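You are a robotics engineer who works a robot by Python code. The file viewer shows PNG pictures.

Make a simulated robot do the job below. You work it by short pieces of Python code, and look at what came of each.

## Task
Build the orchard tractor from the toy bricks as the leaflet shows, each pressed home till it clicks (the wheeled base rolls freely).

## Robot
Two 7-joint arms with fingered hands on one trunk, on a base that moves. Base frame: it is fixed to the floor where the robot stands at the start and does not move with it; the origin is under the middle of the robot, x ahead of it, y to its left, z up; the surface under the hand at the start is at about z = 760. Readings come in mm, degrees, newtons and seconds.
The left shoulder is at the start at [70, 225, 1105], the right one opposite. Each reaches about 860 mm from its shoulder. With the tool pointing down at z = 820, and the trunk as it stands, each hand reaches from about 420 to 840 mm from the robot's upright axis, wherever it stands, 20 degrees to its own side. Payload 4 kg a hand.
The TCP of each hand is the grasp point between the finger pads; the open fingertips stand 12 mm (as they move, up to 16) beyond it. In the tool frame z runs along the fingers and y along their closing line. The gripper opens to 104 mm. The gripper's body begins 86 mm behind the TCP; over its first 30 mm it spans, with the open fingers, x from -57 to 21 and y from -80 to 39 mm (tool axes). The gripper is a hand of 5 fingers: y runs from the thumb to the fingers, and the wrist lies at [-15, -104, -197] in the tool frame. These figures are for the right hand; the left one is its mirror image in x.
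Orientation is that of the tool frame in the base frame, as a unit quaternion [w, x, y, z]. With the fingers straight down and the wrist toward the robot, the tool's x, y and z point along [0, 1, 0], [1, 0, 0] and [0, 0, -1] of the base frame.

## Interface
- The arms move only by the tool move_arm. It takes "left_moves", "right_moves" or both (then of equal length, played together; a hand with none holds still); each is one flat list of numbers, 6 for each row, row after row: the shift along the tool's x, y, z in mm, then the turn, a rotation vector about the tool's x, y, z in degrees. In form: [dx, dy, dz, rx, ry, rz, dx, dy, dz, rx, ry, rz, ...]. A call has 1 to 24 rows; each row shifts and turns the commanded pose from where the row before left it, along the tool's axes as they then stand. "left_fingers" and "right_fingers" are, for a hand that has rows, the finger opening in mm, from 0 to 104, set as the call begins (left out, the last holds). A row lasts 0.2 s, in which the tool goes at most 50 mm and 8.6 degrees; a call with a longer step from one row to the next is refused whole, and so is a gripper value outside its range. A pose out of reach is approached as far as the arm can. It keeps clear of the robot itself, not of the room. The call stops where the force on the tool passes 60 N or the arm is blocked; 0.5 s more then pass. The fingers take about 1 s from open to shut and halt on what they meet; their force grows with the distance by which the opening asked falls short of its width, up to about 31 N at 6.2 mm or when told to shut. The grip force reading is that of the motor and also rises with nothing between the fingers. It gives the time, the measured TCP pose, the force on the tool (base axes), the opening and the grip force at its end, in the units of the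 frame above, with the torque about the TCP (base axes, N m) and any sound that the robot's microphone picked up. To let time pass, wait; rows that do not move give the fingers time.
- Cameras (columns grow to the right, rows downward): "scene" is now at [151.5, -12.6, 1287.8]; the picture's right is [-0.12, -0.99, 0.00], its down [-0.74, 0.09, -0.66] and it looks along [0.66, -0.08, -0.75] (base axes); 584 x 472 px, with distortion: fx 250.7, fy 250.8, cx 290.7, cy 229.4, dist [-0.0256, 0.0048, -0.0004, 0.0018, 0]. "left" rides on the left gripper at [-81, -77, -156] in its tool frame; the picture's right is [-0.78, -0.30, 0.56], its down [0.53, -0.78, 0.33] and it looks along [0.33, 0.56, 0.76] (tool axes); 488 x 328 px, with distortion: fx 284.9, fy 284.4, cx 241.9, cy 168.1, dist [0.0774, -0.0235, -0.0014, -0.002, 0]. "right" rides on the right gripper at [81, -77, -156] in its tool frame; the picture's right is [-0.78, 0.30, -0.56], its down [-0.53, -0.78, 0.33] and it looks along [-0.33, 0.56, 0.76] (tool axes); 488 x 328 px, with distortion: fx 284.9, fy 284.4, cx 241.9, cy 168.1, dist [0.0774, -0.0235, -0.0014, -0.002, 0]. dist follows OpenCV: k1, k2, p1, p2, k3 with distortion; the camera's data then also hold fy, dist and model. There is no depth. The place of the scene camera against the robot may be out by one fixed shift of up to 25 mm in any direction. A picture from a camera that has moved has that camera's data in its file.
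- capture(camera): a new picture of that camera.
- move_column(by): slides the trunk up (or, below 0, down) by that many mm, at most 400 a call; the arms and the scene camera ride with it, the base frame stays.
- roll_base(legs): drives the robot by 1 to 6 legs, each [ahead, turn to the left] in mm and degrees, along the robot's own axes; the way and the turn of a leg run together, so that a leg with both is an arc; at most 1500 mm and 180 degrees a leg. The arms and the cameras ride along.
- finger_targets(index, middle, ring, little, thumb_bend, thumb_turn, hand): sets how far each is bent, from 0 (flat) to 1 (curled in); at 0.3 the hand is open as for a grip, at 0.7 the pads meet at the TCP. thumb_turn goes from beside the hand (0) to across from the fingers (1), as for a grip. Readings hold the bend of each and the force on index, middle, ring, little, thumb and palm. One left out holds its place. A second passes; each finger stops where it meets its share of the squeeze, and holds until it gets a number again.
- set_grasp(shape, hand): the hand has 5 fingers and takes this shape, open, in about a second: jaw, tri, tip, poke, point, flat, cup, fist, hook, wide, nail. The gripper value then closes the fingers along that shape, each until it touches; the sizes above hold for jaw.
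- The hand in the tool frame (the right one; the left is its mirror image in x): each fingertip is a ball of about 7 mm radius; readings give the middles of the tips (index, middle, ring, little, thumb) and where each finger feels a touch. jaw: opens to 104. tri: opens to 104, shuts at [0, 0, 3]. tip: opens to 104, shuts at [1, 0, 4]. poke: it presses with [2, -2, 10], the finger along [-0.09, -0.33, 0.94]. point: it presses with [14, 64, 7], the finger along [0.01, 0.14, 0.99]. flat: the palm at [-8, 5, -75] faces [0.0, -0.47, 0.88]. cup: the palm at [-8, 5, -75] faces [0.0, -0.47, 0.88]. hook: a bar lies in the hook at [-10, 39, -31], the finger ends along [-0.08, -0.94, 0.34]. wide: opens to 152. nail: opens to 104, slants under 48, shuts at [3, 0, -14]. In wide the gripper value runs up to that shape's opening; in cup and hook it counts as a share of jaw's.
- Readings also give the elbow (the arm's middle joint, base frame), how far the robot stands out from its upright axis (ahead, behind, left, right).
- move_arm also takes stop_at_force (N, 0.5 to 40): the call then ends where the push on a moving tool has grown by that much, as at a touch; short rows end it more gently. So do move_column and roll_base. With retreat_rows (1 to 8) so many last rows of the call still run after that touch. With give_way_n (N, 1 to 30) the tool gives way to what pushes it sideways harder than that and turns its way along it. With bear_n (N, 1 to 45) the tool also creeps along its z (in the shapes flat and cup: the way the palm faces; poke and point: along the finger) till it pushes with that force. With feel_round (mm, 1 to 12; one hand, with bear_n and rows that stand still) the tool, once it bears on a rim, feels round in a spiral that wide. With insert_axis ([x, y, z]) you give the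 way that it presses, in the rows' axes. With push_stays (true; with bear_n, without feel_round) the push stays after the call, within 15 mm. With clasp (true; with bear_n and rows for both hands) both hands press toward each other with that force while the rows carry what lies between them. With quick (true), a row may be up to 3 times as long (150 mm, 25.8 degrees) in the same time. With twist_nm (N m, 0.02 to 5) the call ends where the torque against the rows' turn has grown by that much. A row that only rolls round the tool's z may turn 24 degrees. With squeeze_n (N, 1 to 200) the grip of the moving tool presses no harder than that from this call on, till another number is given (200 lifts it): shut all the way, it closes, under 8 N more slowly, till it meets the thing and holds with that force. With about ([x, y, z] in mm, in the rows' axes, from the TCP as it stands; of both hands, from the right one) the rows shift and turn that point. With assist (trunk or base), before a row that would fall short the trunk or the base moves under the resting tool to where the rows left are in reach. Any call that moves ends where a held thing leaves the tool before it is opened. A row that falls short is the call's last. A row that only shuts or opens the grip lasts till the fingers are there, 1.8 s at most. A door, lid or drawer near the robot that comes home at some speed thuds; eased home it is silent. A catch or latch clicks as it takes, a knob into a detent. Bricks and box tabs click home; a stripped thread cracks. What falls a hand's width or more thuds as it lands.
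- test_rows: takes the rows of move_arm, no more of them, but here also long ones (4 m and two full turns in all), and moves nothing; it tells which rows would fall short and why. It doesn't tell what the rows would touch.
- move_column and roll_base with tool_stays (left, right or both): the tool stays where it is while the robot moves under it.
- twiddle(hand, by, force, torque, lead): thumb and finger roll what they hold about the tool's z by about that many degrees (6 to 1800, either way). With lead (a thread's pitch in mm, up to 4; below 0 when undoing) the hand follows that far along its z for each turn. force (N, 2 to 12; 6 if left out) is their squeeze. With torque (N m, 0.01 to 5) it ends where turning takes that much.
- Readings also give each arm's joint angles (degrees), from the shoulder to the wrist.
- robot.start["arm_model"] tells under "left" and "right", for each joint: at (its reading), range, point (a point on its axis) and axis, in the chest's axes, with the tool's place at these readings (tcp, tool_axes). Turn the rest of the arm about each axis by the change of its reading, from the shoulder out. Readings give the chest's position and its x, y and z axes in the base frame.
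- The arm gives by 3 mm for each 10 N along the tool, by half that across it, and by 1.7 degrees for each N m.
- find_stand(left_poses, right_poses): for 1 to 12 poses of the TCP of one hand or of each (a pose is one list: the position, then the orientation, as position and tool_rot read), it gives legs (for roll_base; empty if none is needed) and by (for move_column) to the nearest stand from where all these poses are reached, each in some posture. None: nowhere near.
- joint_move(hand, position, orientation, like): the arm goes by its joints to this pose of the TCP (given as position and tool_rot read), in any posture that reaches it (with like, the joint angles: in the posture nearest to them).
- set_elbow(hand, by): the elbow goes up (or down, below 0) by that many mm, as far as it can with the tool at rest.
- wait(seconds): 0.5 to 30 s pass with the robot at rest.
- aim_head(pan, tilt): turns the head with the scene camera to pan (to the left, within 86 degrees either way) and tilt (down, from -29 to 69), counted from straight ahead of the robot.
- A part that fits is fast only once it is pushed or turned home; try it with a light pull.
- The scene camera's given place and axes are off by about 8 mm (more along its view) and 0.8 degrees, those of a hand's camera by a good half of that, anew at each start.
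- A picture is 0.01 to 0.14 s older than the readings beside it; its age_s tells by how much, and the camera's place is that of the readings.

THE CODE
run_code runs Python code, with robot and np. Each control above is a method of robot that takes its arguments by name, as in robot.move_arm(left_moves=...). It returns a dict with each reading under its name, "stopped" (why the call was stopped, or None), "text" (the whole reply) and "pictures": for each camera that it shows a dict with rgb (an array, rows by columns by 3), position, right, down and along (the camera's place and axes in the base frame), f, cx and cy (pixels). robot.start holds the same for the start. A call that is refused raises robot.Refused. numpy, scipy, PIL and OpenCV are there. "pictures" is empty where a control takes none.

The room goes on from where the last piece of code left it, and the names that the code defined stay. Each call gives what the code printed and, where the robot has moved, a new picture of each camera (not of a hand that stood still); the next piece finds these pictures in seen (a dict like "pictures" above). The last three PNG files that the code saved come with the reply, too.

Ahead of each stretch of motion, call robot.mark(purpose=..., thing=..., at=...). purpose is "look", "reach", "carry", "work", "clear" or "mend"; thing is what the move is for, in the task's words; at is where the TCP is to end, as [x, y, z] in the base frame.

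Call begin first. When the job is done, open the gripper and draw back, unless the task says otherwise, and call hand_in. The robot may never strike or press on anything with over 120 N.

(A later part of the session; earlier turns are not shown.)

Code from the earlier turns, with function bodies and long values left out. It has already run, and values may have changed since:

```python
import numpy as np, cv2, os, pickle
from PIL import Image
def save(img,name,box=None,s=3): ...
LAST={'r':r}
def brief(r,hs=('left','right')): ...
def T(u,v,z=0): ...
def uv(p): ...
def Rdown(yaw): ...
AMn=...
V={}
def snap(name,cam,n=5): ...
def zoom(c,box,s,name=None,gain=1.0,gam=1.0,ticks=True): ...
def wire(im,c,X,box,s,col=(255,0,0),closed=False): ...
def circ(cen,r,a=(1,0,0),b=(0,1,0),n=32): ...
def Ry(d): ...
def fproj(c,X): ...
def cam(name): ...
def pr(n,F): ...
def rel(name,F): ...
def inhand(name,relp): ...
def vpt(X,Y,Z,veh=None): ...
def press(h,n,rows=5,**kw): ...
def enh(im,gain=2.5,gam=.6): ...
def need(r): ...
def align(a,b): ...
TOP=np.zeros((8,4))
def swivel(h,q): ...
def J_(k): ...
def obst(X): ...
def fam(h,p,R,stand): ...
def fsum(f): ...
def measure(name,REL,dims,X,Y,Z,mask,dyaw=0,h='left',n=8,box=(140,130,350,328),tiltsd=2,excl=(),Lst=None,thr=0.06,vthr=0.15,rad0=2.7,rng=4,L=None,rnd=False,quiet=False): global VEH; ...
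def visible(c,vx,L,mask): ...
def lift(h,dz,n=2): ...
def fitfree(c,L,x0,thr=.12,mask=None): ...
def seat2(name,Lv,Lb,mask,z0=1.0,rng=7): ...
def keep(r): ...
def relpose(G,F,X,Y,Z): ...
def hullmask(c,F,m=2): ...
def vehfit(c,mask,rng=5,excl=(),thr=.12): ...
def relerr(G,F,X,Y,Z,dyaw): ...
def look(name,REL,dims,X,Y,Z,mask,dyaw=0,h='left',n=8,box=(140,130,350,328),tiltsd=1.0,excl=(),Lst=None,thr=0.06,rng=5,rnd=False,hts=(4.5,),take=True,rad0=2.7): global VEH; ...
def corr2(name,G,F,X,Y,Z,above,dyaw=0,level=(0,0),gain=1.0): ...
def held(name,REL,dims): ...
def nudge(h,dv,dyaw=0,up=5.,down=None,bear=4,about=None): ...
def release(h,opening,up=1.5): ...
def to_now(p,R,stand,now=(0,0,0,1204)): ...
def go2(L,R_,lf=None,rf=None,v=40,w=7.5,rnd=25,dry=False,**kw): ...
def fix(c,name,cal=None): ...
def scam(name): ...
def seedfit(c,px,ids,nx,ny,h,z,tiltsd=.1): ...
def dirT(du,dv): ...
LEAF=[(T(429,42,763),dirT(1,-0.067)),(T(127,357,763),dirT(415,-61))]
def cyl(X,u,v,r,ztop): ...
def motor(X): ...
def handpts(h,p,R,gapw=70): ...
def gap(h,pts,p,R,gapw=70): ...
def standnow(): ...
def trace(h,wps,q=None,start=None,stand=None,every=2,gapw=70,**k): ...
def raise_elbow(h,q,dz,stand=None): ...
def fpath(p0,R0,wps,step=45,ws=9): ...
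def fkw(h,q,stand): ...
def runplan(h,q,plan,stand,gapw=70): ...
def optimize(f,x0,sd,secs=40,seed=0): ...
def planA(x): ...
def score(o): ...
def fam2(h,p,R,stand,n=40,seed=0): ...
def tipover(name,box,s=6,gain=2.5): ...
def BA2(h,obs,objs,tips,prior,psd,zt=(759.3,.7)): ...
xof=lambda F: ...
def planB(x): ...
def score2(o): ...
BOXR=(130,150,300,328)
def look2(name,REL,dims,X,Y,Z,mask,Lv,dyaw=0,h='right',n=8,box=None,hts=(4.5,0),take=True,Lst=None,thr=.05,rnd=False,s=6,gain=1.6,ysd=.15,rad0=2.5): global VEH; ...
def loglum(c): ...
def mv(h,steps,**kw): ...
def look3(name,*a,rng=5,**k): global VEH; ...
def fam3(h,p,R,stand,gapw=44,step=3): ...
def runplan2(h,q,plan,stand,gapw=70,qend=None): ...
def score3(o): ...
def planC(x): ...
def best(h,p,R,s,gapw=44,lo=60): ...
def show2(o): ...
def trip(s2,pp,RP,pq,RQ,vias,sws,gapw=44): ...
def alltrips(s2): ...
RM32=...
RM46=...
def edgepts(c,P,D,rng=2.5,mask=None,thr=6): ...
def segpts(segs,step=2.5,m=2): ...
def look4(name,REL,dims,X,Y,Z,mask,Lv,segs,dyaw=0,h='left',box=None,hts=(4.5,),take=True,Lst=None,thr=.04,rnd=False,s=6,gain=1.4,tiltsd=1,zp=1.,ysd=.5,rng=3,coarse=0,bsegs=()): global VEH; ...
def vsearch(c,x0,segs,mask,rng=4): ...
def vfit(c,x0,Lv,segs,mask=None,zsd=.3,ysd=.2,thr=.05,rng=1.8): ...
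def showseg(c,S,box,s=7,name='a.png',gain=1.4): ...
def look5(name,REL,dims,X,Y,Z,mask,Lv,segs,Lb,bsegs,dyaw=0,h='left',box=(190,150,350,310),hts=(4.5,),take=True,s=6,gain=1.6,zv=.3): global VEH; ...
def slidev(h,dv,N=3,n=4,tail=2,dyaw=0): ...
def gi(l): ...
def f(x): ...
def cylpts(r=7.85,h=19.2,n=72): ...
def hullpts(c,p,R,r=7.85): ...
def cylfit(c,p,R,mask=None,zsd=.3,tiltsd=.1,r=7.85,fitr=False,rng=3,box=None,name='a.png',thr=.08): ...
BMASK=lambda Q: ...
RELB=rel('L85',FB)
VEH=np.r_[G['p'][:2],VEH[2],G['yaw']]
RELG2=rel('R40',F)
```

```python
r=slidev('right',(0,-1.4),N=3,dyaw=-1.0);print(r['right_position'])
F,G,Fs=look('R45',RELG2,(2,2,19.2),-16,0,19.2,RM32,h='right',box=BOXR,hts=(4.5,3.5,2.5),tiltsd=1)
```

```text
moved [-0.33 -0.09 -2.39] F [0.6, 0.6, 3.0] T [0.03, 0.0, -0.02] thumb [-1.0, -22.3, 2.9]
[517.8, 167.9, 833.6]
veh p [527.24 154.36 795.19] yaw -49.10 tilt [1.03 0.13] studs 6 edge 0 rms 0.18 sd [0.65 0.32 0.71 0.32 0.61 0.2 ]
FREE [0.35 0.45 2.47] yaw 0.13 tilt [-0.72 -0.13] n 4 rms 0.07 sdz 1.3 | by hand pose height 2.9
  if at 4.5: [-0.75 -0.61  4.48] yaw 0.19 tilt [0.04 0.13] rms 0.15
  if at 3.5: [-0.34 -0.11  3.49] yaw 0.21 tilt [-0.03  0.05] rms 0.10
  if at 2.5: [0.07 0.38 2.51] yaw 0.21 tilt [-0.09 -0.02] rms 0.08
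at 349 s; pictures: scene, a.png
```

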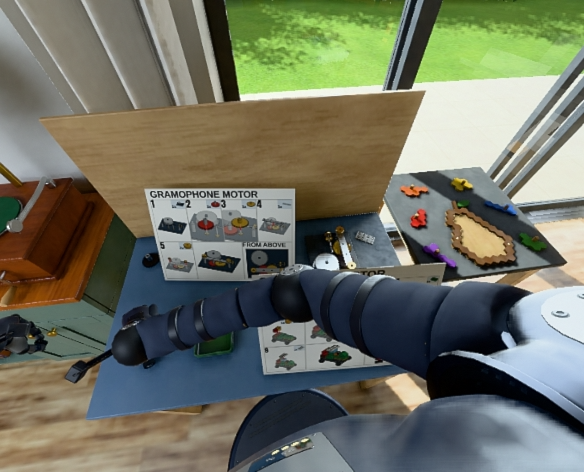

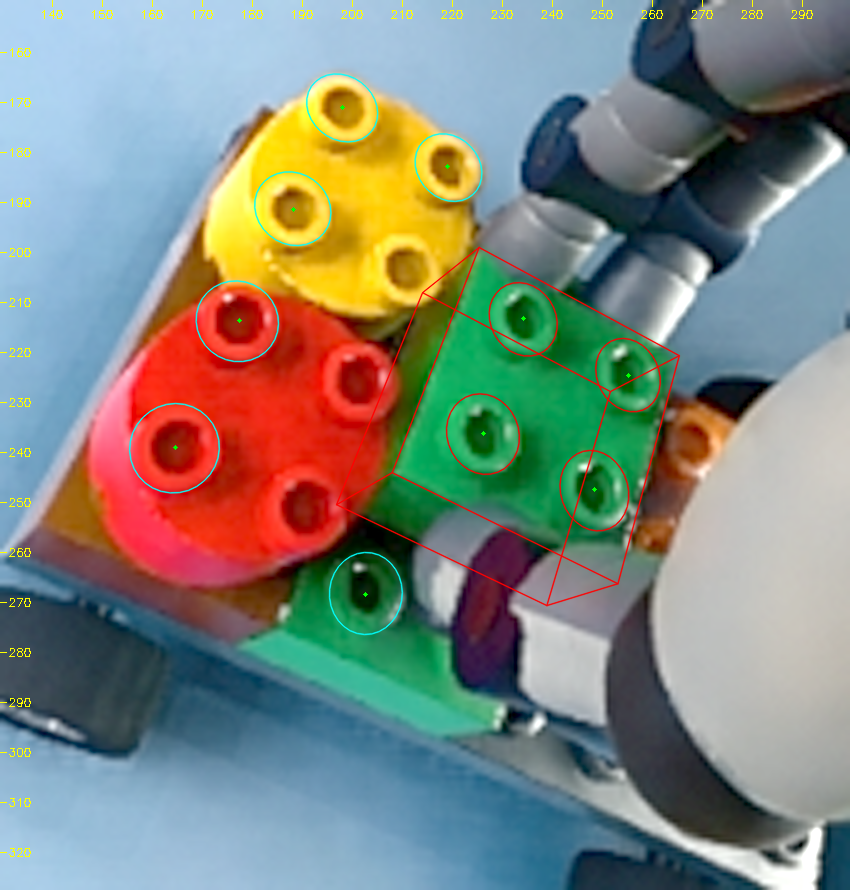

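```python
robot.mark(purpose='work',thing='green 2x2 brick',at=[517.8,167.9,830.5])
r=need(press('right',18,rows=7))
F,G,Fs=look('R46',RELG2,(2,2,19.2),-16,0,19.2,RM32,h='right',box=BOXR,hts=(1,0),tiltsd=1)
```

```text
!!! 350.9 heard: click
t 350.9 stopped: None | base [233.4, -259.3, 30.6] chest z 1325.1
  right [515.6, 170.9, 828.6] [-0.063, 0.41, 0.909, 0.032] F [-1.3, -0.5, 17.5] T [0.0, 0.03, -0.02] gap 23.8 grip 19.8 ff [11.9, 11.0, 0.0, 0.0, 23.4, 0.1] J [45.5, -14.2, -92.4, 59.3, 10.6, -60.5, 85.3]
  >> right joints allow a turn about the tool's z of: [0.0, -50.0]
  >> heard: click
[[8.0, 17.3, 4.2], [-9.4, 19.1, 3.9], [-25.0, -3.9, -64.8], [-36.8, -4.3, -71.3], [-1.0, -22.3, 2.9]] [[7.9, 14.4, 3.9], [-9.1, 14.2, 4.7], None, None, [-0.1, -16.8, 2.9]]
veh p [526.71 157.17 794.66] yaw -48.87 tilt [-0. -0.] studs 4 edge 0 rms 0.10 sd [0.59 0.43 0.95 0.4  0.4  0.26]
FREE [-0.05 -0.5   0.1 ] yaw -0.08 tilt [-0.13  0.54] n 4 rms 0.15 sdz 1.4 | by hand pose height -0.6
  if at 1.0: [-0.43 -0.75  1.  ] yaw -0.01 tilt [-0.03  0.16] rms 0.18
  if at 0.0: [-0.03 -0.26 -0.  ] yaw 0.02 tilt [-0.09  0.09] rms 0.16
at 351 s; pictures: scene, right, a.png
```

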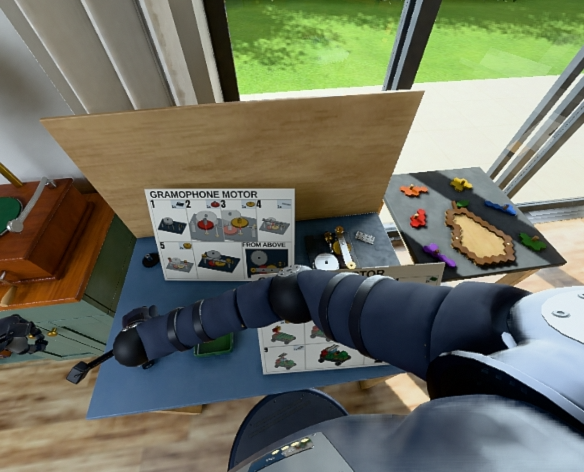

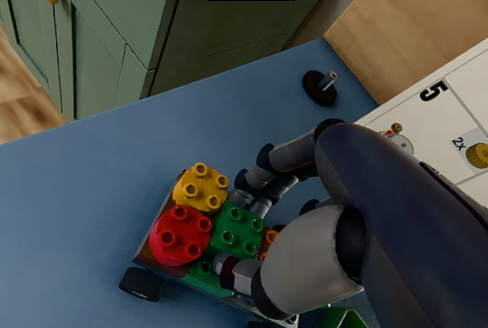

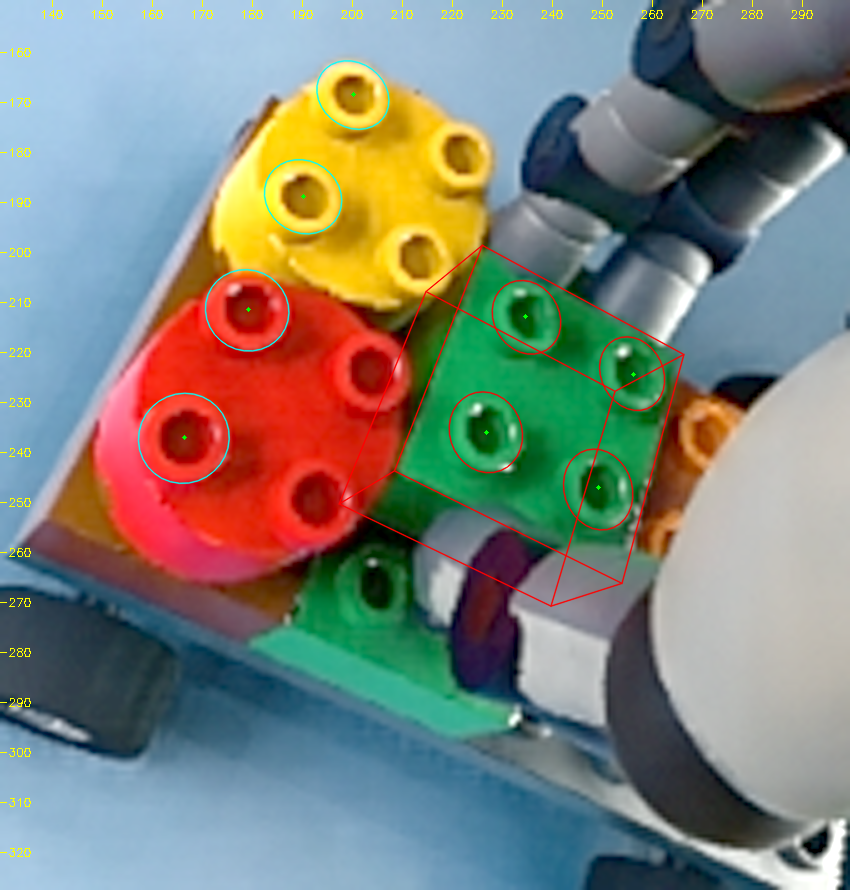

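```python
robot.mark(purpose='clear',thing='green 2x2 brick',at=[516,170,875])
r=need(release('right',46));r=lift('right',44);brief(r,('right',))
TOP[2:4,1:3]=38.4
snap('R47','right',n=8);c=cam('R47');G=vehfit(c,RM46);pr('veh',G);VEH=np.r_[G['p'][:2],VEH[2],G['yaw']]
box=np.array(BOXR);im=zoom(c,box,5,gain=2,gam=.6)
for l in G['L']:wire(im,c,G['p']+circ(l,4.8)@G['R'].T,box,5,(0,255,255))
Image.fromarray(im).save('a.png')
```

```text
t 352.1 stopped: None | base [233.4, -259.3, 30.6] chest z 1324.4
  right [516.8, 167.3, 830.2] [-0.06, 0.413, 0.909, 0.027] F [0.3, 0.8, 1.9] T [0.03, 0.0, 0.01] gap 23.5 grip 20.2 ff [11.7, 10.2, 0.1, 0.0, 20.3, 0.0] J [45.6, -13.7, -92.2, 60.5, 10.8, -61.7, 85.0]
  >> right joints allow a turn about the tool's z of: [0.0, -50.0]
[[7.9, 19.7, 4.6], [-9.4, 19.1, 3.9], [-25.0, -3.9, -64.8], [-36.8, -4.3, -71.3], [-1.0, -22.3, 2.9]] [[8.1, 14.7, 3.9], [-8.9, 15.6, 4.5], None, None, [0.0, -17.7, 2.4]]
t 353.7 stopped: None | base [233.4, -259.3, 30.6] chest z 1324.4
  right [516.0, 167.5, 831.4] [-0.059, 0.413, 0.909, 0.027] F [0.2, -0.4, -0.8] T [-0.01, 0.01, 0.0] gap 45.5 grip 0.1 ff [0.0, 0.1, 0.0, 0.0, 0.1, 0.1] J [45.6, -13.8, -92.1, 60.5, 10.9, -61.8, 84.9]
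  >> right joints allow a turn about the tool's z of: [0.0, -50.0]
t 354.6 stopped: None | base [233.4, -259.3, 30.6] chest z 1324.4
  right [518.7, 166.8, 873.4] [-0.059, 0.413, 0.909, 0.027] F [0.1, -0.3, 1.0] T [0.01, 0.01, 0.02] gap 45.5 grip 0.1 ff [0.0, 0.0, 0.0, 0.0, 0.0, 0.1] J [48.1, -11.8, -89.3, 68.6, 13.0, -68.5, 83.0]
  >> right joints allow a turn about the tool's z of: [0.0, -60.0]
veh p [528.2  155.04 795.17] yaw -48.89 tilt [0.14 0.18] studs 14 edge 0 rms 0.16 sd [0.37 0.25 0.49 0.33 0.35 0.15]
at 355 s; pictures: scene, right, a.png
```

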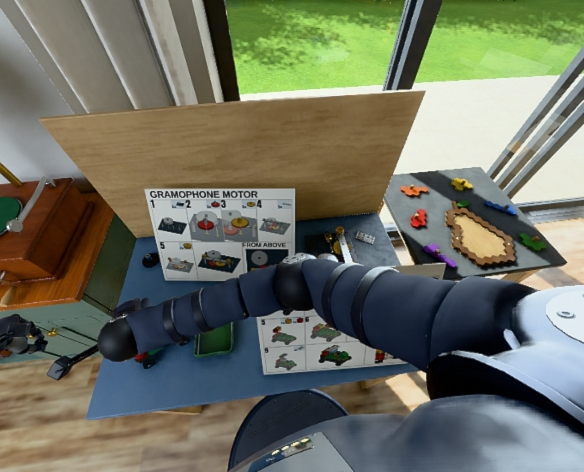

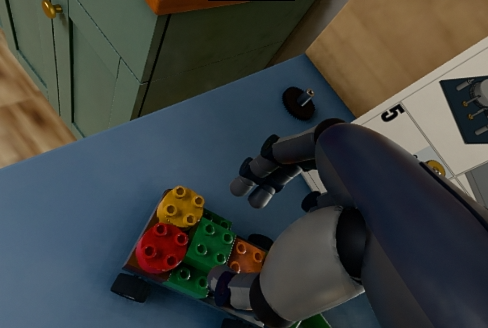

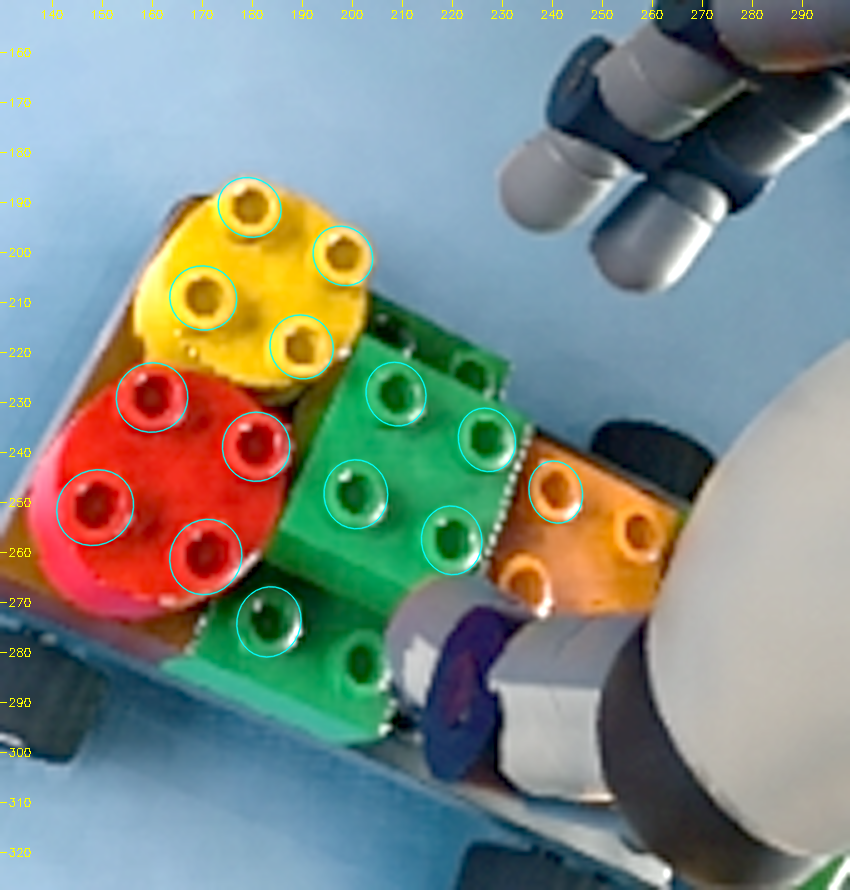

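```python
BL=T(873,105.3,783.7);print(BL,LEAF)
cand=[]
for k in V:
    try:
        c=scam(k) if V[k][1]=='scene' else cam(k)
    except Exception as e: continue
    d=BL-np.array(c['position']);z=d@np.array(c['along'])
    if z<=0: continue
    u=fproj(c,BL);H,W=c['rgb'].shape[:2]
    if 5<u[0]<W-5 and 5<u[1]<H-5 and z/np.linalg.norm(d)>.55:cand.append((k,u.round(),round(np.linalg.norm(d)),V[k][2]['t']))
print(cand)
```

```text
[ 627.36 -557.47  783.7 ] [(array([ 466.83, -138.69,  763.  ]), array([ 0.16, -0.99,  0.  ])), (array([706.71, 225.84, 763.  ]), array([ 0.08, -1.  ,  0.  ]))]
[('R0', array([325., 248.]), 594, 0.0), ('R1', array([282., 248.]), 349, 3.7), ('S0', array([457., 205.]), 876, 0.0), ('S1', array([302., 240.]), 859, 3.7), ('R2', array([276., 305.]), 425, 8.1), ('S2', array([574., 292.]), 965, 8.1), ('S3', array([574., 292.]), 963, 60.9), ('S4', array([574., 292.]), 965, 64.0), ('S5', array([575., 292.]), 964, 70.8), ('S6', array([545., 306.]), 1025, 141.4), ('R3', array([238., 190.]), 624, 141.4), ('S7', array([456., 348.]), 819, 159.6), ('S8', array([456., 348.]), 819, 159.6), ('S79', array([421., 325.]), 829, 322.9)]
at 355 s; pictures: none, as the robot has not moved
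```

```python
print([(k,V[k][2]['t'],uv(np.array(V[k][2]['right_position'])).round()) for k in V if V[k][1]=='right'])
save(enh(cam('R1')['rgb'],1.3,.8),'a.png',s=2.5);save(enh(cam('R2')['rgb'],1.3,.8),'b.png',s=2.5);save(enh(scam('S1')['rgb'],1.1,.9),'c.png',box=(150,100,420,330),s=4)
```

```text
[('R0', 0.0, array([ 532.,   13., 1010.])), ('R1', 3.7, array([823.,  -3., 902.])), ('R2', 8.1, array([ 822.,   -3., 1003.])), ('R3', 141.4, array([ 781., -175., 1111.])), ('R4', 159.6, array([ 808.,  334., 1112.])), ('R5', 159.6, array([ 808.,  334., 1112.])), ('R6', 161.4, array([652., 462., 997.])), ('R7', 166.9, array([618., 498., 816.])), ('R8', 169.0, array([622., 511., 776.])), ('R9', 169.9, array([622., 510., 776.])), ('R10', 172.2, array([624., 479., 777.])), ('R11', 174.9, array([625., 483., 775.])), ('R12', 176.1, array([625., 483., 775.])), ('R13', 181.3, array([114., 142., 850.])), ('R14', 182.6, array([115., 144., 812.])), ('R15', 184.1, array([116., 144., 812.])), ('R16', 185.3, array([115., 145., 812.])), ('R17', 188.4, array([118., 144., 811.])), ('R18', 189.9, array([118., 145., 812.])), ('R19', 191.5, array([116., 143., 804.])), ('R20', 195.4, array([118., 146., 849.])), ('R21', 198.4, array([187., 207., 923.])), ('R22', 203.1, array([823., 315., 824.])), ('R23', 204.3, array([825., 311., 774.])), ('R24', 206.1, array([826., 312., 777.])), ('R25', 211.5, array([187., 180., 859.])), ('R26', 212.6, array([189., 182., 821.])), ('R27', 214.4, array([188., 181., 819.])), ('R28', 216.4, array([183., 180., 813.])), ('R29', 220.3, array([190., 182., 856.])), ('R30', 227.5, array([686., 501., 816.])), ('R31', 229.5, array([688., 516., 780.])), ('R32', 230.3, array([690., 516., 777.])), ('R33', 231.6, array([690., 516., 776.])), ('R34', 239.0, array([110., 157., 870.])),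 ('R35', 240.1, array([111., 159., 850.])), ('R36', 241.5, array([111., 159., 850.])), ('R37', 242.6, array([110., 159., 836.])), ('R38', 244.6, array([110., 159., 830.])), ('R39', 246.1, array([108., 158., 826.])), ('R40', 342.9, array([141., 159., 875.])), ('R41', 343.9, array([144., 162., 852.])), ('R42', 344.9, array([143., 160., 847.])), ('R43', 346.7, array([142., 160., 841.])), ('R44', 347.9, array([141., 161., 836.])), ('R45', 349.3, array([141., 160., 834.])), ('R46', 350.9, array([138., 158., 829.])), ('R47', 354.6, array([143., 161., 873.]))]
at 355 s; pictures: a.png, b.png, c.png
```

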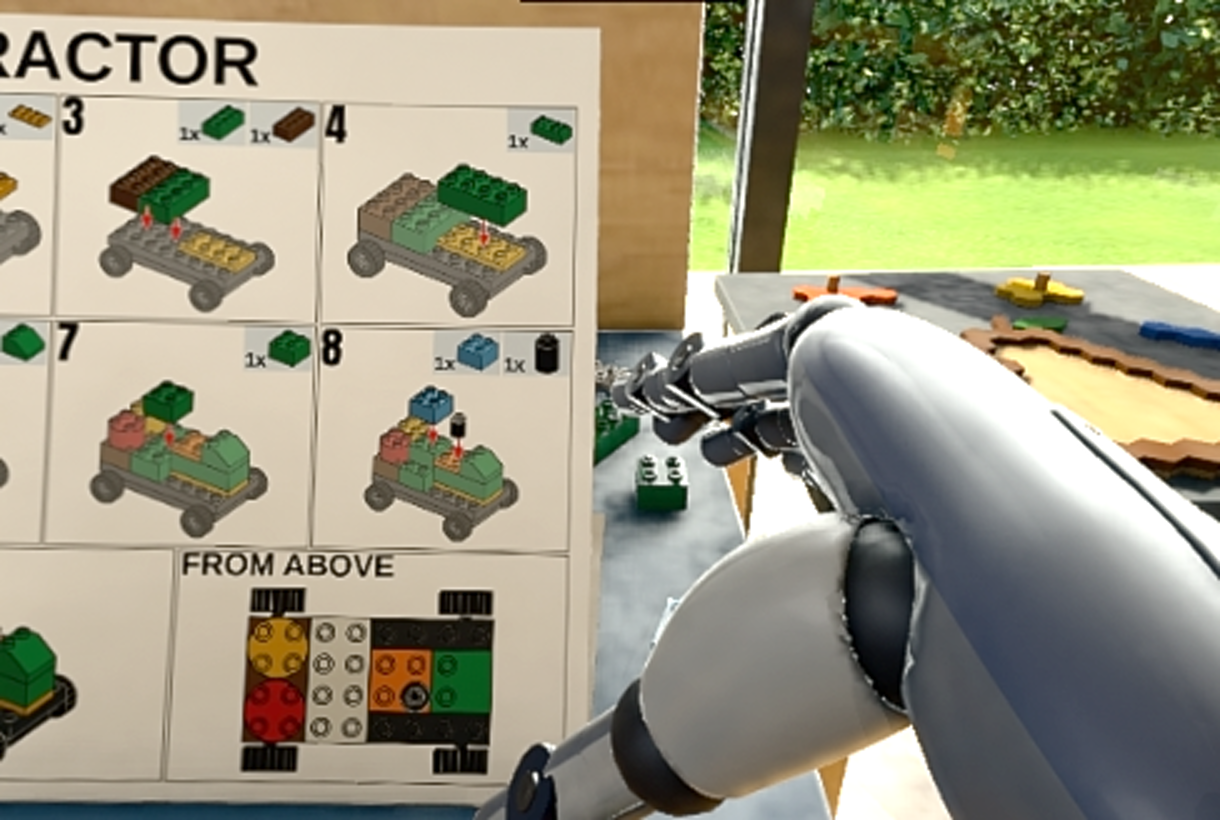

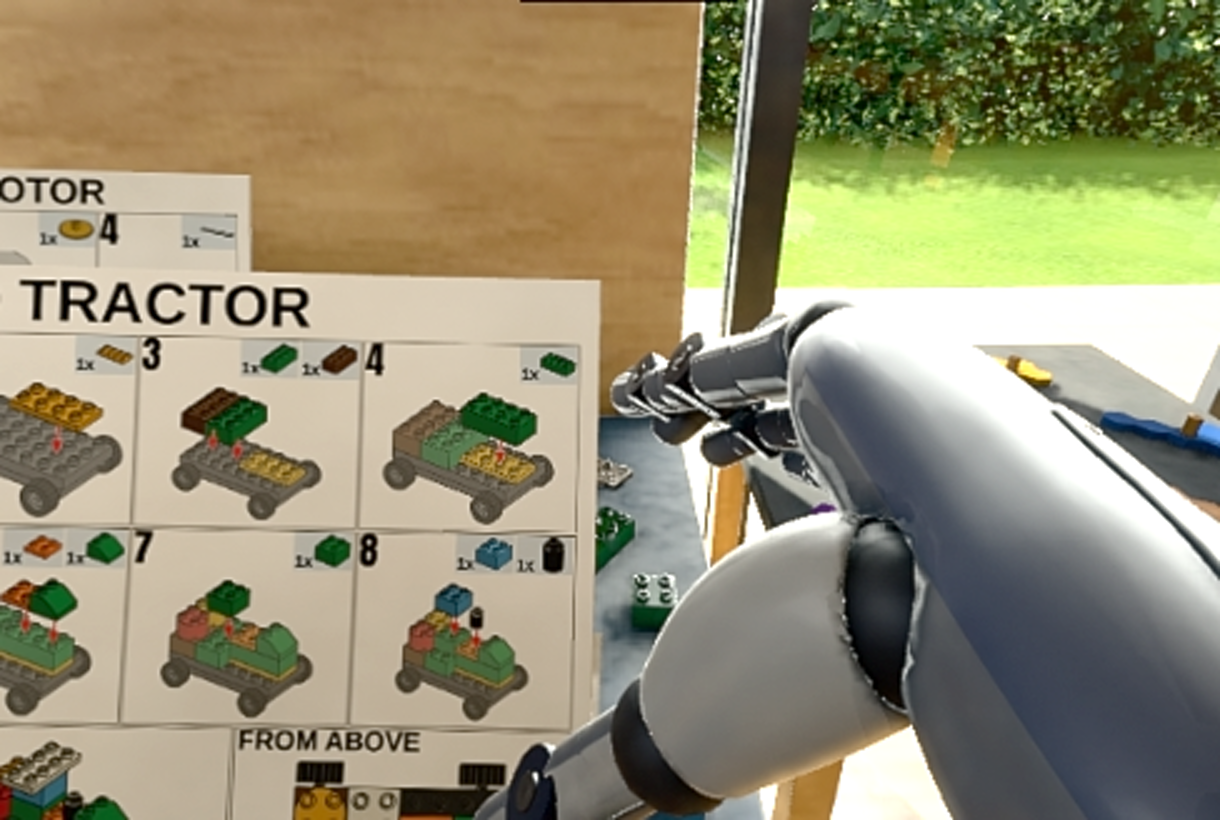

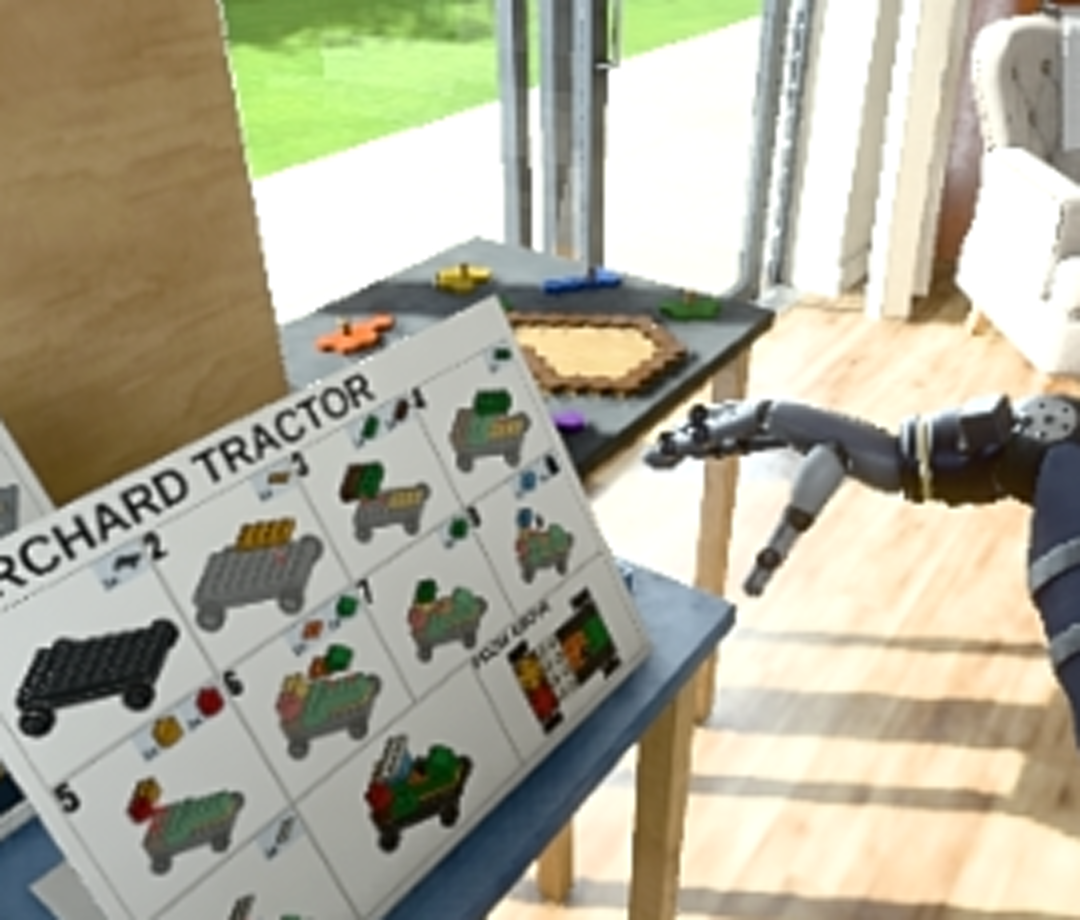

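```python
zoom(cam('R3'),np.array([170,100,310,230]),8,name='a.png',gain=1.2,gam=.8)
c=scam('S79');im=zoom(c,np.array([380,240,480,380]),7,gain=1.1,gam=.8);box=np.array([380,240,480,380])
wire(im,c,np.array([T(873+a,105.3+b,779) for a,b in((-16,-16),(16,-16),(16,16),(-16,16),(-16,-16))]),box,7,(255,0,0))
O,Uu=LEAF[0];Uu=Uu/np.linalg.norm(Uu);Vv=np.array([-Uu[1],Uu[0],0])*0.5+np.array([0,0,.866])
wire(im,c,np.array([O,O+420*Uu,O+420*Uu+301*Vv,O+301*Vv]),box,7,(0,255,0));Image.fromarray(im).save('b.png')
print([uv(k) for k in (O,O+420*Uu,O+420*Uu+301*Vv,O+301*Vv)])
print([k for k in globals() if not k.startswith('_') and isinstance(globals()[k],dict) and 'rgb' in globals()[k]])
```

```text
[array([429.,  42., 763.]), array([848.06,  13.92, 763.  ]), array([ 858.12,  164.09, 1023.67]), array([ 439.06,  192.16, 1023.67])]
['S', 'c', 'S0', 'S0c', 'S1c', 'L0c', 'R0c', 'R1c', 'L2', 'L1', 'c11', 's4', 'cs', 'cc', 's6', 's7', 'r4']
at 355 s; pictures: a.png, b.png
```

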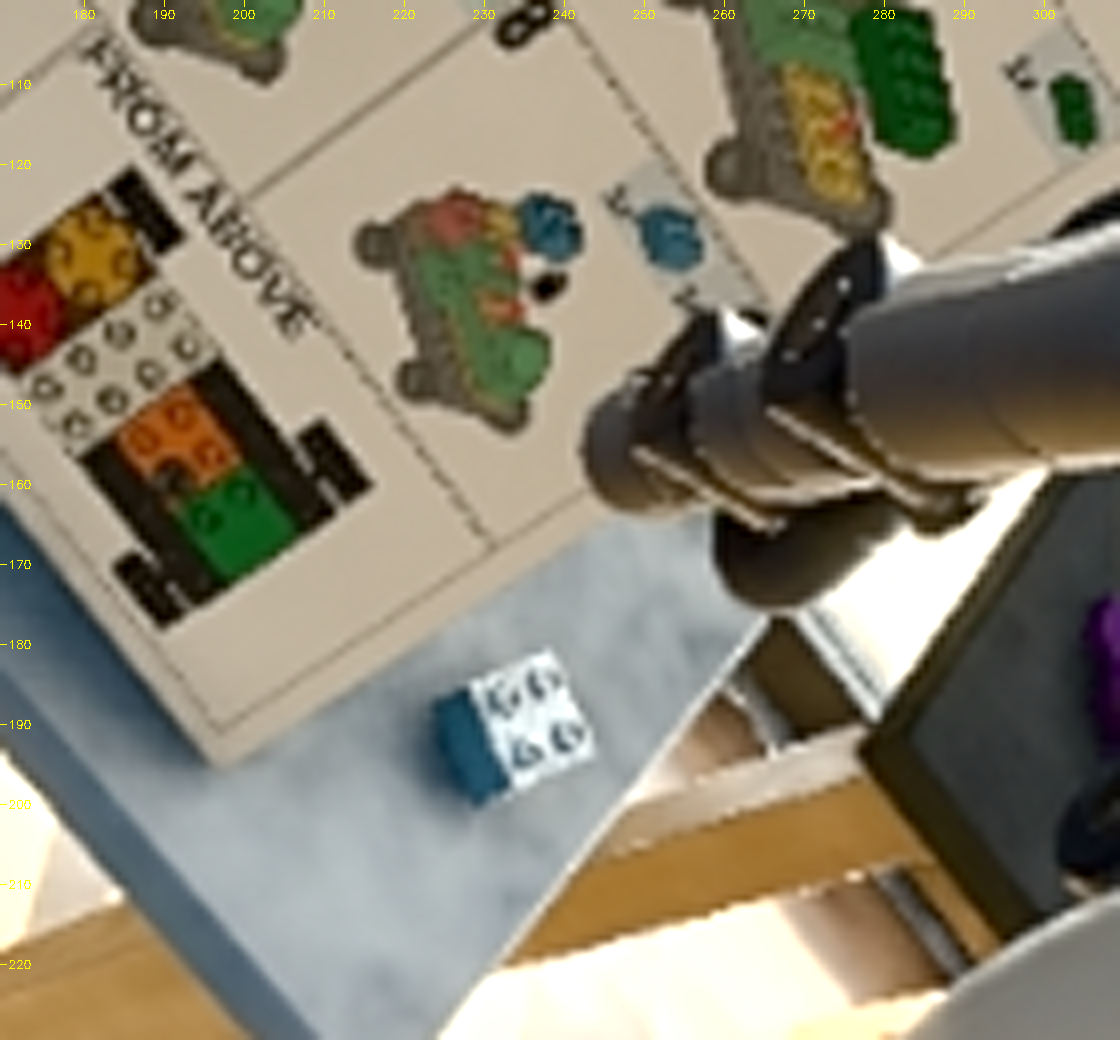

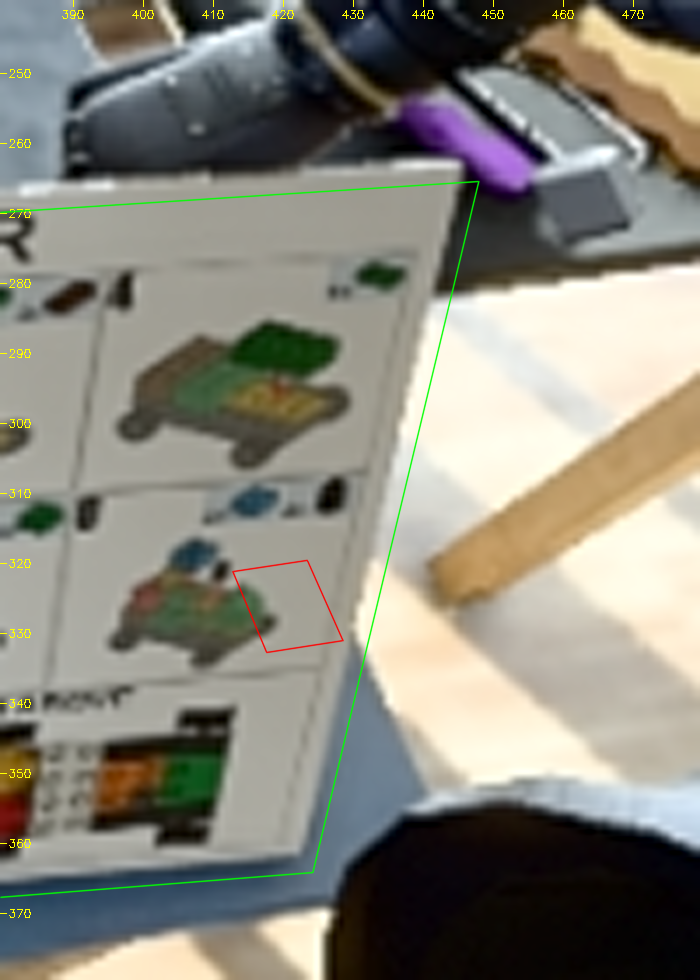

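```python
st=standnow();q0=np.array(LAST['r']['right_joint angles']);print(st,uv(np.array([st[0],st[1],0])),uv(fkw('right',q0,st)[2][1]),AMn['right'][3].T)
for roll in (12,16,20,25):
    RP=Rdown(0.6)@Ry(roll);pp=T(873,105.3,779.5);f=fam('right',pp,RP,st)
    H,rad=handpts('right',pp,RP,44);o=obst(H)-rad
    print(roll,fsum(f),'worst',o.argmin(),o.round().astype(int).tolist(),'cam',uv(H[0]).round())
    RQ=Rdown(41.1)@Ry(roll);pq=vpt(-16,0,57.6-4);print('   place',fsum(fam('right',pq,RQ,st)))
```

```text
(237.7, -257.4, 30.6, 1324.4) [ 493.73 -207.8     0.  ] [ 686.67  -72.8  1324.5 ] [[ -66.  -23. -147.    2. -164. -115. -172.]
 [ 170.  147.  147.  144.  164.  115.  172.]]
12 q4 104 hand 3 | -74:8 -41:46 -9:75 22:78 55:78 88:78 106:78 116:78 127:78 127:78 worst 10 [43, 70, 92, 95, 40, 87, 93, 79, 86, 22, 4, 5, 84, 92, 73, 94, 59, 53, 22, 51, 20, 49, 84] cam [811.  40. 949.]
   place q4 67 hand 167 | -2:97 7:84 17:73 26:62 36:53 46:45 55:41 65:42 75:47 84:57 94:69 104:84 114:98 114:98
16 q4 102 hand 6 | -74:7 -33:62 5:83 47:84 90:84 112:84 120:84 127:84 127:84 worst 10 [46, 72, 92, 95, 40, 87, 93, 79, 88, 23, 8, 10, 85, 94, 76, 98, 60, 58, 27, 57, 27, 56, 90] cam [823.  37. 952.]
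   place q4 68 hand 156 | -4:91 14:68 34:49 53:35 72:37 92:57 111:84 121:97
20 q4 99 hand 9 | -67:5 -19:72 28:90 81:90 119:90 121:90 122:90 126:90 worst 10 [48, 75, 91, 96, 40, 87, 94, 80, 89, 23, 11, 15, 87, 97, 79, 102, 62, 64, 33, 64, 34, 62, 96] cam [834.  35. 954.]
   place q4 70 hand 143 | -6:85 12:63 31:44 51:31 70:29 89:44 108:69 127:94 127:94
25 q4 96 hand 13 | -70:5 -38:44 -7:81 25:97 59:98 94:98 115:98 120:98 worst 10 [51, 80, 91, 96, 39, 88, 95, 81, 91, 25, 15, 22, 88, 99, 82, 107, 65, 71, 40, 71, 42, 70, 104] cam [849.  32. 955.]
   place q4 71 hand 126 | -9:77 9:57 28:38 47:25 66:19 85:29 103:50 122:73 131:83
at 355 s; pictures: none, as the robot has not moved
```

```python
RP=Rdown(2)@Ry(20);pp=T(873,105.3,779.5);hov=T(903,107,822)
RQ=Rdown(41.1)@Ry(20);pq=vpt(-16,0,57.6-4)
def mk(x):
    return [(T(*x[0:3]),Rdown(x[3])@Ry(x[4])),(T(*x[5:8]),Rdown(x[8])@Ry(x[9])),(T(*x[10:13]),Rdown(x[13])@Ry(x[14])),(T(*x[15:18]),Rdown(x[18])@Ry(x[19]))]
def fo(x):
    o=runplan2('right',q0,mk(x)+[(hov,RP)],st,50);return min(o[0],50)+min(o[1],40)*1.5+3*min(o[2],5)-3*min(o[3],10)-0.6*o[5]-max(o[6]-18,0)
x0=[330,300,1030,45,10, 770,400,1050,40,10, 920,330,930,20,15, 960,190,860,5,20]
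print(show2(runplan2('right',q0,mk(x0)+[(hov,RP)],st,50)))
q=trace('right',mk(x0)+[(hov,RP)],v=46,gapw=50)
```

```text
([43, 37, -42, 38], [58, 96, -147, 106, 102, 39, 14], 81)
0 [156. 171. 885.] q [ 49  -8 -88  74  14 -70  82] e 0 sw 58 elbow [ 548.  141. 1114.] (45, 176, 438)
2 [215. 215. 934.] q [ 54   5 -84  90  21 -73  78] e 0 sw 62 elbow [ 614.  185. 1131.] (52, 127, 391)
4 [275. 259. 984.] q [ 58  17 -80 100  29 -73  72] e 0 sw 66 elbow [ 678.  212. 1158.] (84, 110, 359)
6 [ 338.  301. 1029.] q [ 62  29 -75 107  39 -71  65] e 0 sw 70 elbow [ 744.  223. 1188.] (117, 98, 331)
8 [ 424.  321. 1034.] q [ 60  44 -72 114  44 -66  60] e 0 sw 74 elbow [ 825.  203. 1206.] (131, 89, 275)
10 [ 510.  341. 1038.] q [ 59  59 -70 117  51 -58  52] e 0 sw 80 elbow [ 896.  166. 1233.] (154, 67, 236)
12 [ 597.  361. 1042.] q [ 57  72 -69 115  62 -49  40] e 0 sw 87 elbow [ 947.  122. 1265.] (174, 50, 226)
14 [ 683.  380. 1046.] q [ 56  82 -69 109  78 -42  22] e 0 sw 93 elbow [ 977.   82. 1294.] (179, 98, 212)
16 [ 770.  396. 1046.] q [ 55  88 -69 100  97 -39   0] e 0 sw 98 elbow [ 992.   54. 1313.] (164, 85, 211)
18 [837. 369. 996.] q [ 48  95 -77  98 109 -25  -8] e 0 sw 112 elbow [1002.   25. 1334.] (158, 119, 187)
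20 [902. 338. 944.] q [ 51  97 -93  92 141 -15 -36] e 0 sw 125 elbow [1006.   13. 1336.] (128, 101, 193)
22 [937. 272. 901.] q [  85  104 -134   93  164  -10  -60] e 0 sw 129 elbow [1016.  -39. 1316.] (109, 46, 201)
24 [956. 195. 863.] q [  97  118 -147   96  164   -9  -66] e 7 sw 128 elbow [1013. -115. 1290.] (129, 48, 224)
26 [915. 124. 830.] q [  89  121 -147  107  164    0  -67] e 39 sw 135 elbow [1010. -141. 1312.] (125, 52, 216)
27 [903. 107. 822.] q [  53   91 -147  103  105   47   14] e 0 sw -174 elbow [1003.   21. 1309.] (123, 39, 218)
min gaps (arm, hand, motor) [ 43  36 187] max err 38.8
at 355 s; pictures: none, as the robot has not moved
```

```python
for nm,p_,R_ in (('pick',pp,RP),('via4',T(960,190,860),Rdown(5)@Ry(20)),('via3',T(920,330,930),Rdown(20)@Ry(15)),('via2',T(770,400,1050),Rdown(40)@Ry(10))):
    print(nm)
    for sw,g,q in fam('right',p_,R_,st)[::3]:print('  ',sw,g,q.round().astype(int))
```

```text
pick
   -67 (5, 11, 191) [  43   12  143   99   -9 -103 -111]
   -43 (33, 11, 191) [  31   -1  128   99   11 -103  -92]
   -20 (71, 11, 191) [ 16 -10 111  99  28 -96 -74]
   3 (85, 11, 191) [ -2 -13  91  99  44 -85 -59]
   28 (90, 11, 191) [-20 -10  71  99  56 -71 -46]
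   53 (90, 11, 191) [-37  -1  52  99  67 -53 -36]
   80 (90, 11, 191) [-51  14  35  99  77 -33 -26]
   108 (90, 11, 191) [-61  32  20  99  87 -11 -18]
   122 (90, 11, 191) [-64  42  13 100 102   0 -25]
   122 (90, 11, 191) [-64  42  13  99 128   0 -50]
   122 (90, 11, 191) [-64  42  13  99 153   0 -76]
via4
   -118 (92, 53, 228) [  77   45  144   94  -53  -84 -126]
   -91 (46, 53, 228) [  62   30  135   94  -35  -98 -112]
   -66 (9, 53, 228) [  46   19  123   94  -15 -106  -94]
   -42 (17, 53, 228) [  31   11  110   94    7 -107  -76]
   -18 (49, 53, 228) [  14    7   95   94   27 -102  -58]
   7 (88, 53, 228) [ -4   8  80  94  46 -90 -42]
   34 (122, 53, 228) [-23  14  64  94  62 -74 -30]
   61 (135, 53, 228) [-40  25  50  94  77 -54 -23]
   89 (135, 53, 228) [-56  39  39  94  94 -34 -20]
via3
   -155 (127, 90, 197) [ 110   45  143   89  -79  -55 -125]
   -127 (124, 90, 197) [  94   30  132   89  -62  -74 -118]
   -99 (106, 90, 197) [  77   19  119   89  -45  -90 -106]
   -73 (74, 90, 197) [  60   13  104   89  -25 -101  -90]
   -49 (13, 90, 197) [  43   11   90   89   -4 -105  -73]
   -24 (-4, 90, 197) [  26   13   75   89   18 -103  -55]
   0 (12, 90, 197) [ 10  20  61  89  38 -94 -38]
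   28 (59, 90, 197) [ -7  30  48  89  56 -80 -25]
   56 (99, 90, 197) [-23  45  37  89  73 -62 -16]
   84 (121, 90, 197) [-40  61  30  89  90 -42 -12]
   106 (127, 90, 197) [-60  74  32  89 110 -26 -17]
via2
   -18 (4, 81, 215) [  34   10   47   99   19 -114  -43]
   5 (16, 81, 215) [  23   23   34   99   40 -105  -26]
   31 (52, 81, 215) [ 12  40  22  99  58 -90 -12]
   58 (123, 81, 215) [  4  60  10  99  73 -71  -4]
   84 (161, 81, 215) [  1  79  -5  99  88 -51   0]
   94 (161, 81, 215) [ 20  86 -31  99  95 -42   0]
   97 (161, 81, 215) [ 44  88 -57  99  97 -40   0]
   98 (161, 81, 215) [ 69  88 -83  99  98 -39  -1]
   100 (161, 81, 215) [  94   88 -109   99   99  -38   -1]
   101 (161, 81, 215) [ 119   87 -135   99  100  -37   -1]
at 355 s; pictures: none, as the robot has not moved
```

```python
def mk2(x,e=2):
    w=mk(x);return w[:e]+[x[20]]+w[e:]
for e in (1,2):
    for dz in (-60,-100,-140):
        print(e,dz,show2(runplan2('right',q0,mk2(x0+[dz],e)+[(hov,RP),(pp,RP)],st,50)))
for u2,v2 in((550,350),(650,375)):
    for dz in (-50,-80,-110):
        w=mk(x0);o=runplan2('right',q0,[w[0],(T(u2,v2,1045),Rdown(42)@Ry(10)),dz]+w[1:]+[(hov,RP),(pp,RP)],st,50);print(u2,dz,show2(o),round(-swivel('right',o[4])))
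```

```text
1 -60 ([43, 37, -42, 38], [46, 78, -147, 99, 115, 57, 13], 81)
1 -100 ([11, 37, 7, 0], [-52, 17, 32, 99, 79, -29, -24], 17)
1 -140 ([16, 37, 18, 0], [-34, -3, 55, 99, 65, -56, -37], 9)
2 -60 ([43, 37, -8, 0], [-54, 19, 30, 99, 80, -26, -23], 23)
2 -100 ([43, 37, -8, 0], [-51, 14, 34, 99, 77, -32, -26], 15)
2 -140 ([43, 37, -8, 0], [-46, 7, 41, 99, 73, -41, -30], 11)
550 -50 ([43, 37, -42, 38], [46, 78, -147, 99, 115, 57, 13], 81) -162
550 -80 ([43, 37, -42, 38], [46, 78, -147, 99, 115, 57, 13], 81) -162
550 -110 ([43, 37, 1, 0], [-54, 19, 30, 99, 80, -26, -23], 23) 90
650 -50 ([43, 37, -42, 38], [46, 78, -147, 99, 115, 57, 13], 81) -162
650 -80 ([43, 37, -42, 38], [46, 78, -147, 99, 115, 57, 13], 81) -162
650 -110 ([43, 37, 2, 0], [-52, 15, 33, 99, 78, -31, -25], 16) 85
at 355 s; pictures: none, as the robot has not moved
```

```python
def sc(o):return min(o[0],43)+min(o[1],40)*1.5+2*min(o[2],8)-3*min(o[3],10)-0.7*o[5]-max(o[6]-16,0)*.7
def fo(x):return sc(runplan2('right',q0,mk(x)+[(hov,RP)],st,50))
sd=np.array([40,25,30,15,8]*4,float)
for z in (930,960,990):
  for yw in (13,28,41):
    xx=[330,280,z,yw,10, 700,350,z,yw,10, 920,330,z-40,10,15, 960,190,860,5,20];o=runplan2('right',q0,mk(xx)+[(hov,RP)],st,50);print(z,yw,show2(o),round(-swivel('right',o[4])))
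xa=optimize(fo,[330,280,950,30,10, 700,350,950,20,10, 920,330,900,10,15, 960,190,860,5,20],sd,secs=50);print(xa.round(),show2(runplan2('right',q0,mk(xa)+[(hov,RP)],st,50)))
```

```text
930 13 ([30, 22, -25, 1], [53, 91, -147, 103, 105, 47, 14], 31) -174
930 28 ([31, 23, -19, 0], [45, 91, -138, 103, 105, 47, 14], 30) -175
930 41 ([31, 21, -18, 2], [25, 91, -119, 103, 105, 48, 15], 25) -174
960 13 ([33, 33, -20, 0], [48, 91, -142, 103, 105, 47, 14], 34) -174
960 28 ([36, 33, -19, 0], [8, 91, -102, 103, 105, 48, 15], 32) -174
960 41 ([37, 33, -67, 19], [114, 147, -147, 103, 92, -24, -18], 30) 103
990 13 ([37, 36, -24, 0], [15, 91, -109, 103, 105, 48, 15], 26) -174
990 28 ([39, 36, -67, 19], [114, 147, -147, 103, 92, -24, -18], 41) 103
990 41 ([41, 36, -67, 19], [114, 147, -147, 103, 92, -24, -18], 23) 103
tries 194 best 58.5425970070765
[ 261.  289.  984.    7.   -2.  695.  333.  947.   21.   12.  896.  353.  857.    9.   34. 1028.  163.  777.   53.    6.] ([45, 40, -11, 0], [-11, 91, -84, 103, 106, 48, 15], 13)
at 355 s; pictures: none, as the robot has not moved
```

```python
v1=(T(330,300,1030),Rdown(42)@Ry(10));vm=(T(700,385,1040),Rdown(36)@Ry(12));v3=(T(915,325,940),Rdown(15)@Ry(17));v4=(T(955,190,865),Rdown(4)@Ry(20))
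for dz in (-110,-140,-170):
    o=runplan2('right',q0,[v1,vm,dz,v3,v4,(hov,RP),(pp,RP)],st,50);print('out',dz,show2(o),round(-swivel('right',o[4])))
    for up in (0,60,100,140):
        o2=runplan2('right',o[4].astype(float),[(hov,RP),v4,v3,vm,up,(v1[0],Rdown(41)@Ry(18)),(pq+[0,0,70],RQ),(pq,RQ)],st,32);print('    back',up,show2(o2),round(-swivel('right',o2[4])))
```

```text
out -110 ([43, 35, -3, 0], [-52, 16, 33, 99, 78, -30, -25], 14) 85
    back 0 ([5, 35, 6, 0], [28, -9, -66, 70, -1, -56, 68], 17) 26
    back 60 ([11, 35, 4, 0], [34, -7, -74, 70, 3, -56, 76], 17) 37
    back 100 ([32, 35, 0, 0], [56, -7, -104, 70, 18, -51, 104], 17) 76
    back 140 ([53, 35, 1, 0], [66, -11, -119, 70, 24, -47, 119], 17) 96
out -140 ([43, 35, -3, 0], [-48, 10, 38, 99, 75, -37, -28], 11) 76
    back 0 ([5, 35, 13, 0], [26, -10, -63, 70, -3, -55, 65], 12) 22
    back 60 ([5, 35, 11, 0], [29, -9, -68, 70, -1, -56, 70], 12) 28
    back 100 ([11, 35, 4, 0], [34, -7, -75, 70, 3, -55, 76], 12) 38
    back 140 ([32, 35, 0, 0], [55, -7, -104, 70, 18, -51, 104], 12) 76
out -170 ([43, 35, -3, 0], [-44, 5, 44, 99, 72, -44, -31], 10) 67
    back 0 ([6, 35, 11, 0], [24, -12, -59, 70, -5, -55, 61], 9) 17
    back 60 ([4, 35, 13, 0], [27, -10, -65, 70, -2, -56, 67], 9) 24
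    back 100 ([5, 35, 11, 0], [29, -9, -68, 70, -1, -56, 70], 9) 28
    back 140 ([12, 35, 4, 0], [35, -7, -75, 70, 3, -55, 77], 9) 39
at 355 s; pictures: none, as the robot has not moved
```

```python
snap('L86','left',n=8);c=cam('L86');pi,Ri=inhand('L86',RELB)
FB=cylfit(c,pi,Ri,r=7.4,box=(205,185,295,265),mask=BMASK,zsd=.3,tiltsd=8,rng=2.5);print(rel('L86',FB)[0],RELB[0],LAST['r']['left_fingertips'],LAST['r']['left_touch'],LAST['r']['left_gripper_force'])
zoom(c,np.array([205,185,295,265]),12,name='b.png',gain=2,gam=.6)
```

```text
cyl p [466.89 378.09 902.86] tilt [-0.43 -3.8 ] r 7.40 n 76 rms 0.37 sd [0.16 0.31 0.3  0.84 0.67 0.  ]
[ 0.34 -0.8  -6.75] [ 0.88  0.09 -6.7 ] [[-1.0, 13.5, 4.5], [8.0, -2.7, -54.0], [24.9, -5.7, -60.7], [36.0, -6.4, -67.7], [0.1, -14.3, 3.1]] [[0.2, 8.2, 4.3], None, None, None, [1.0, -7.7, 2.5]] 3.1
at 355 s; pictures: a.png, b.png
```

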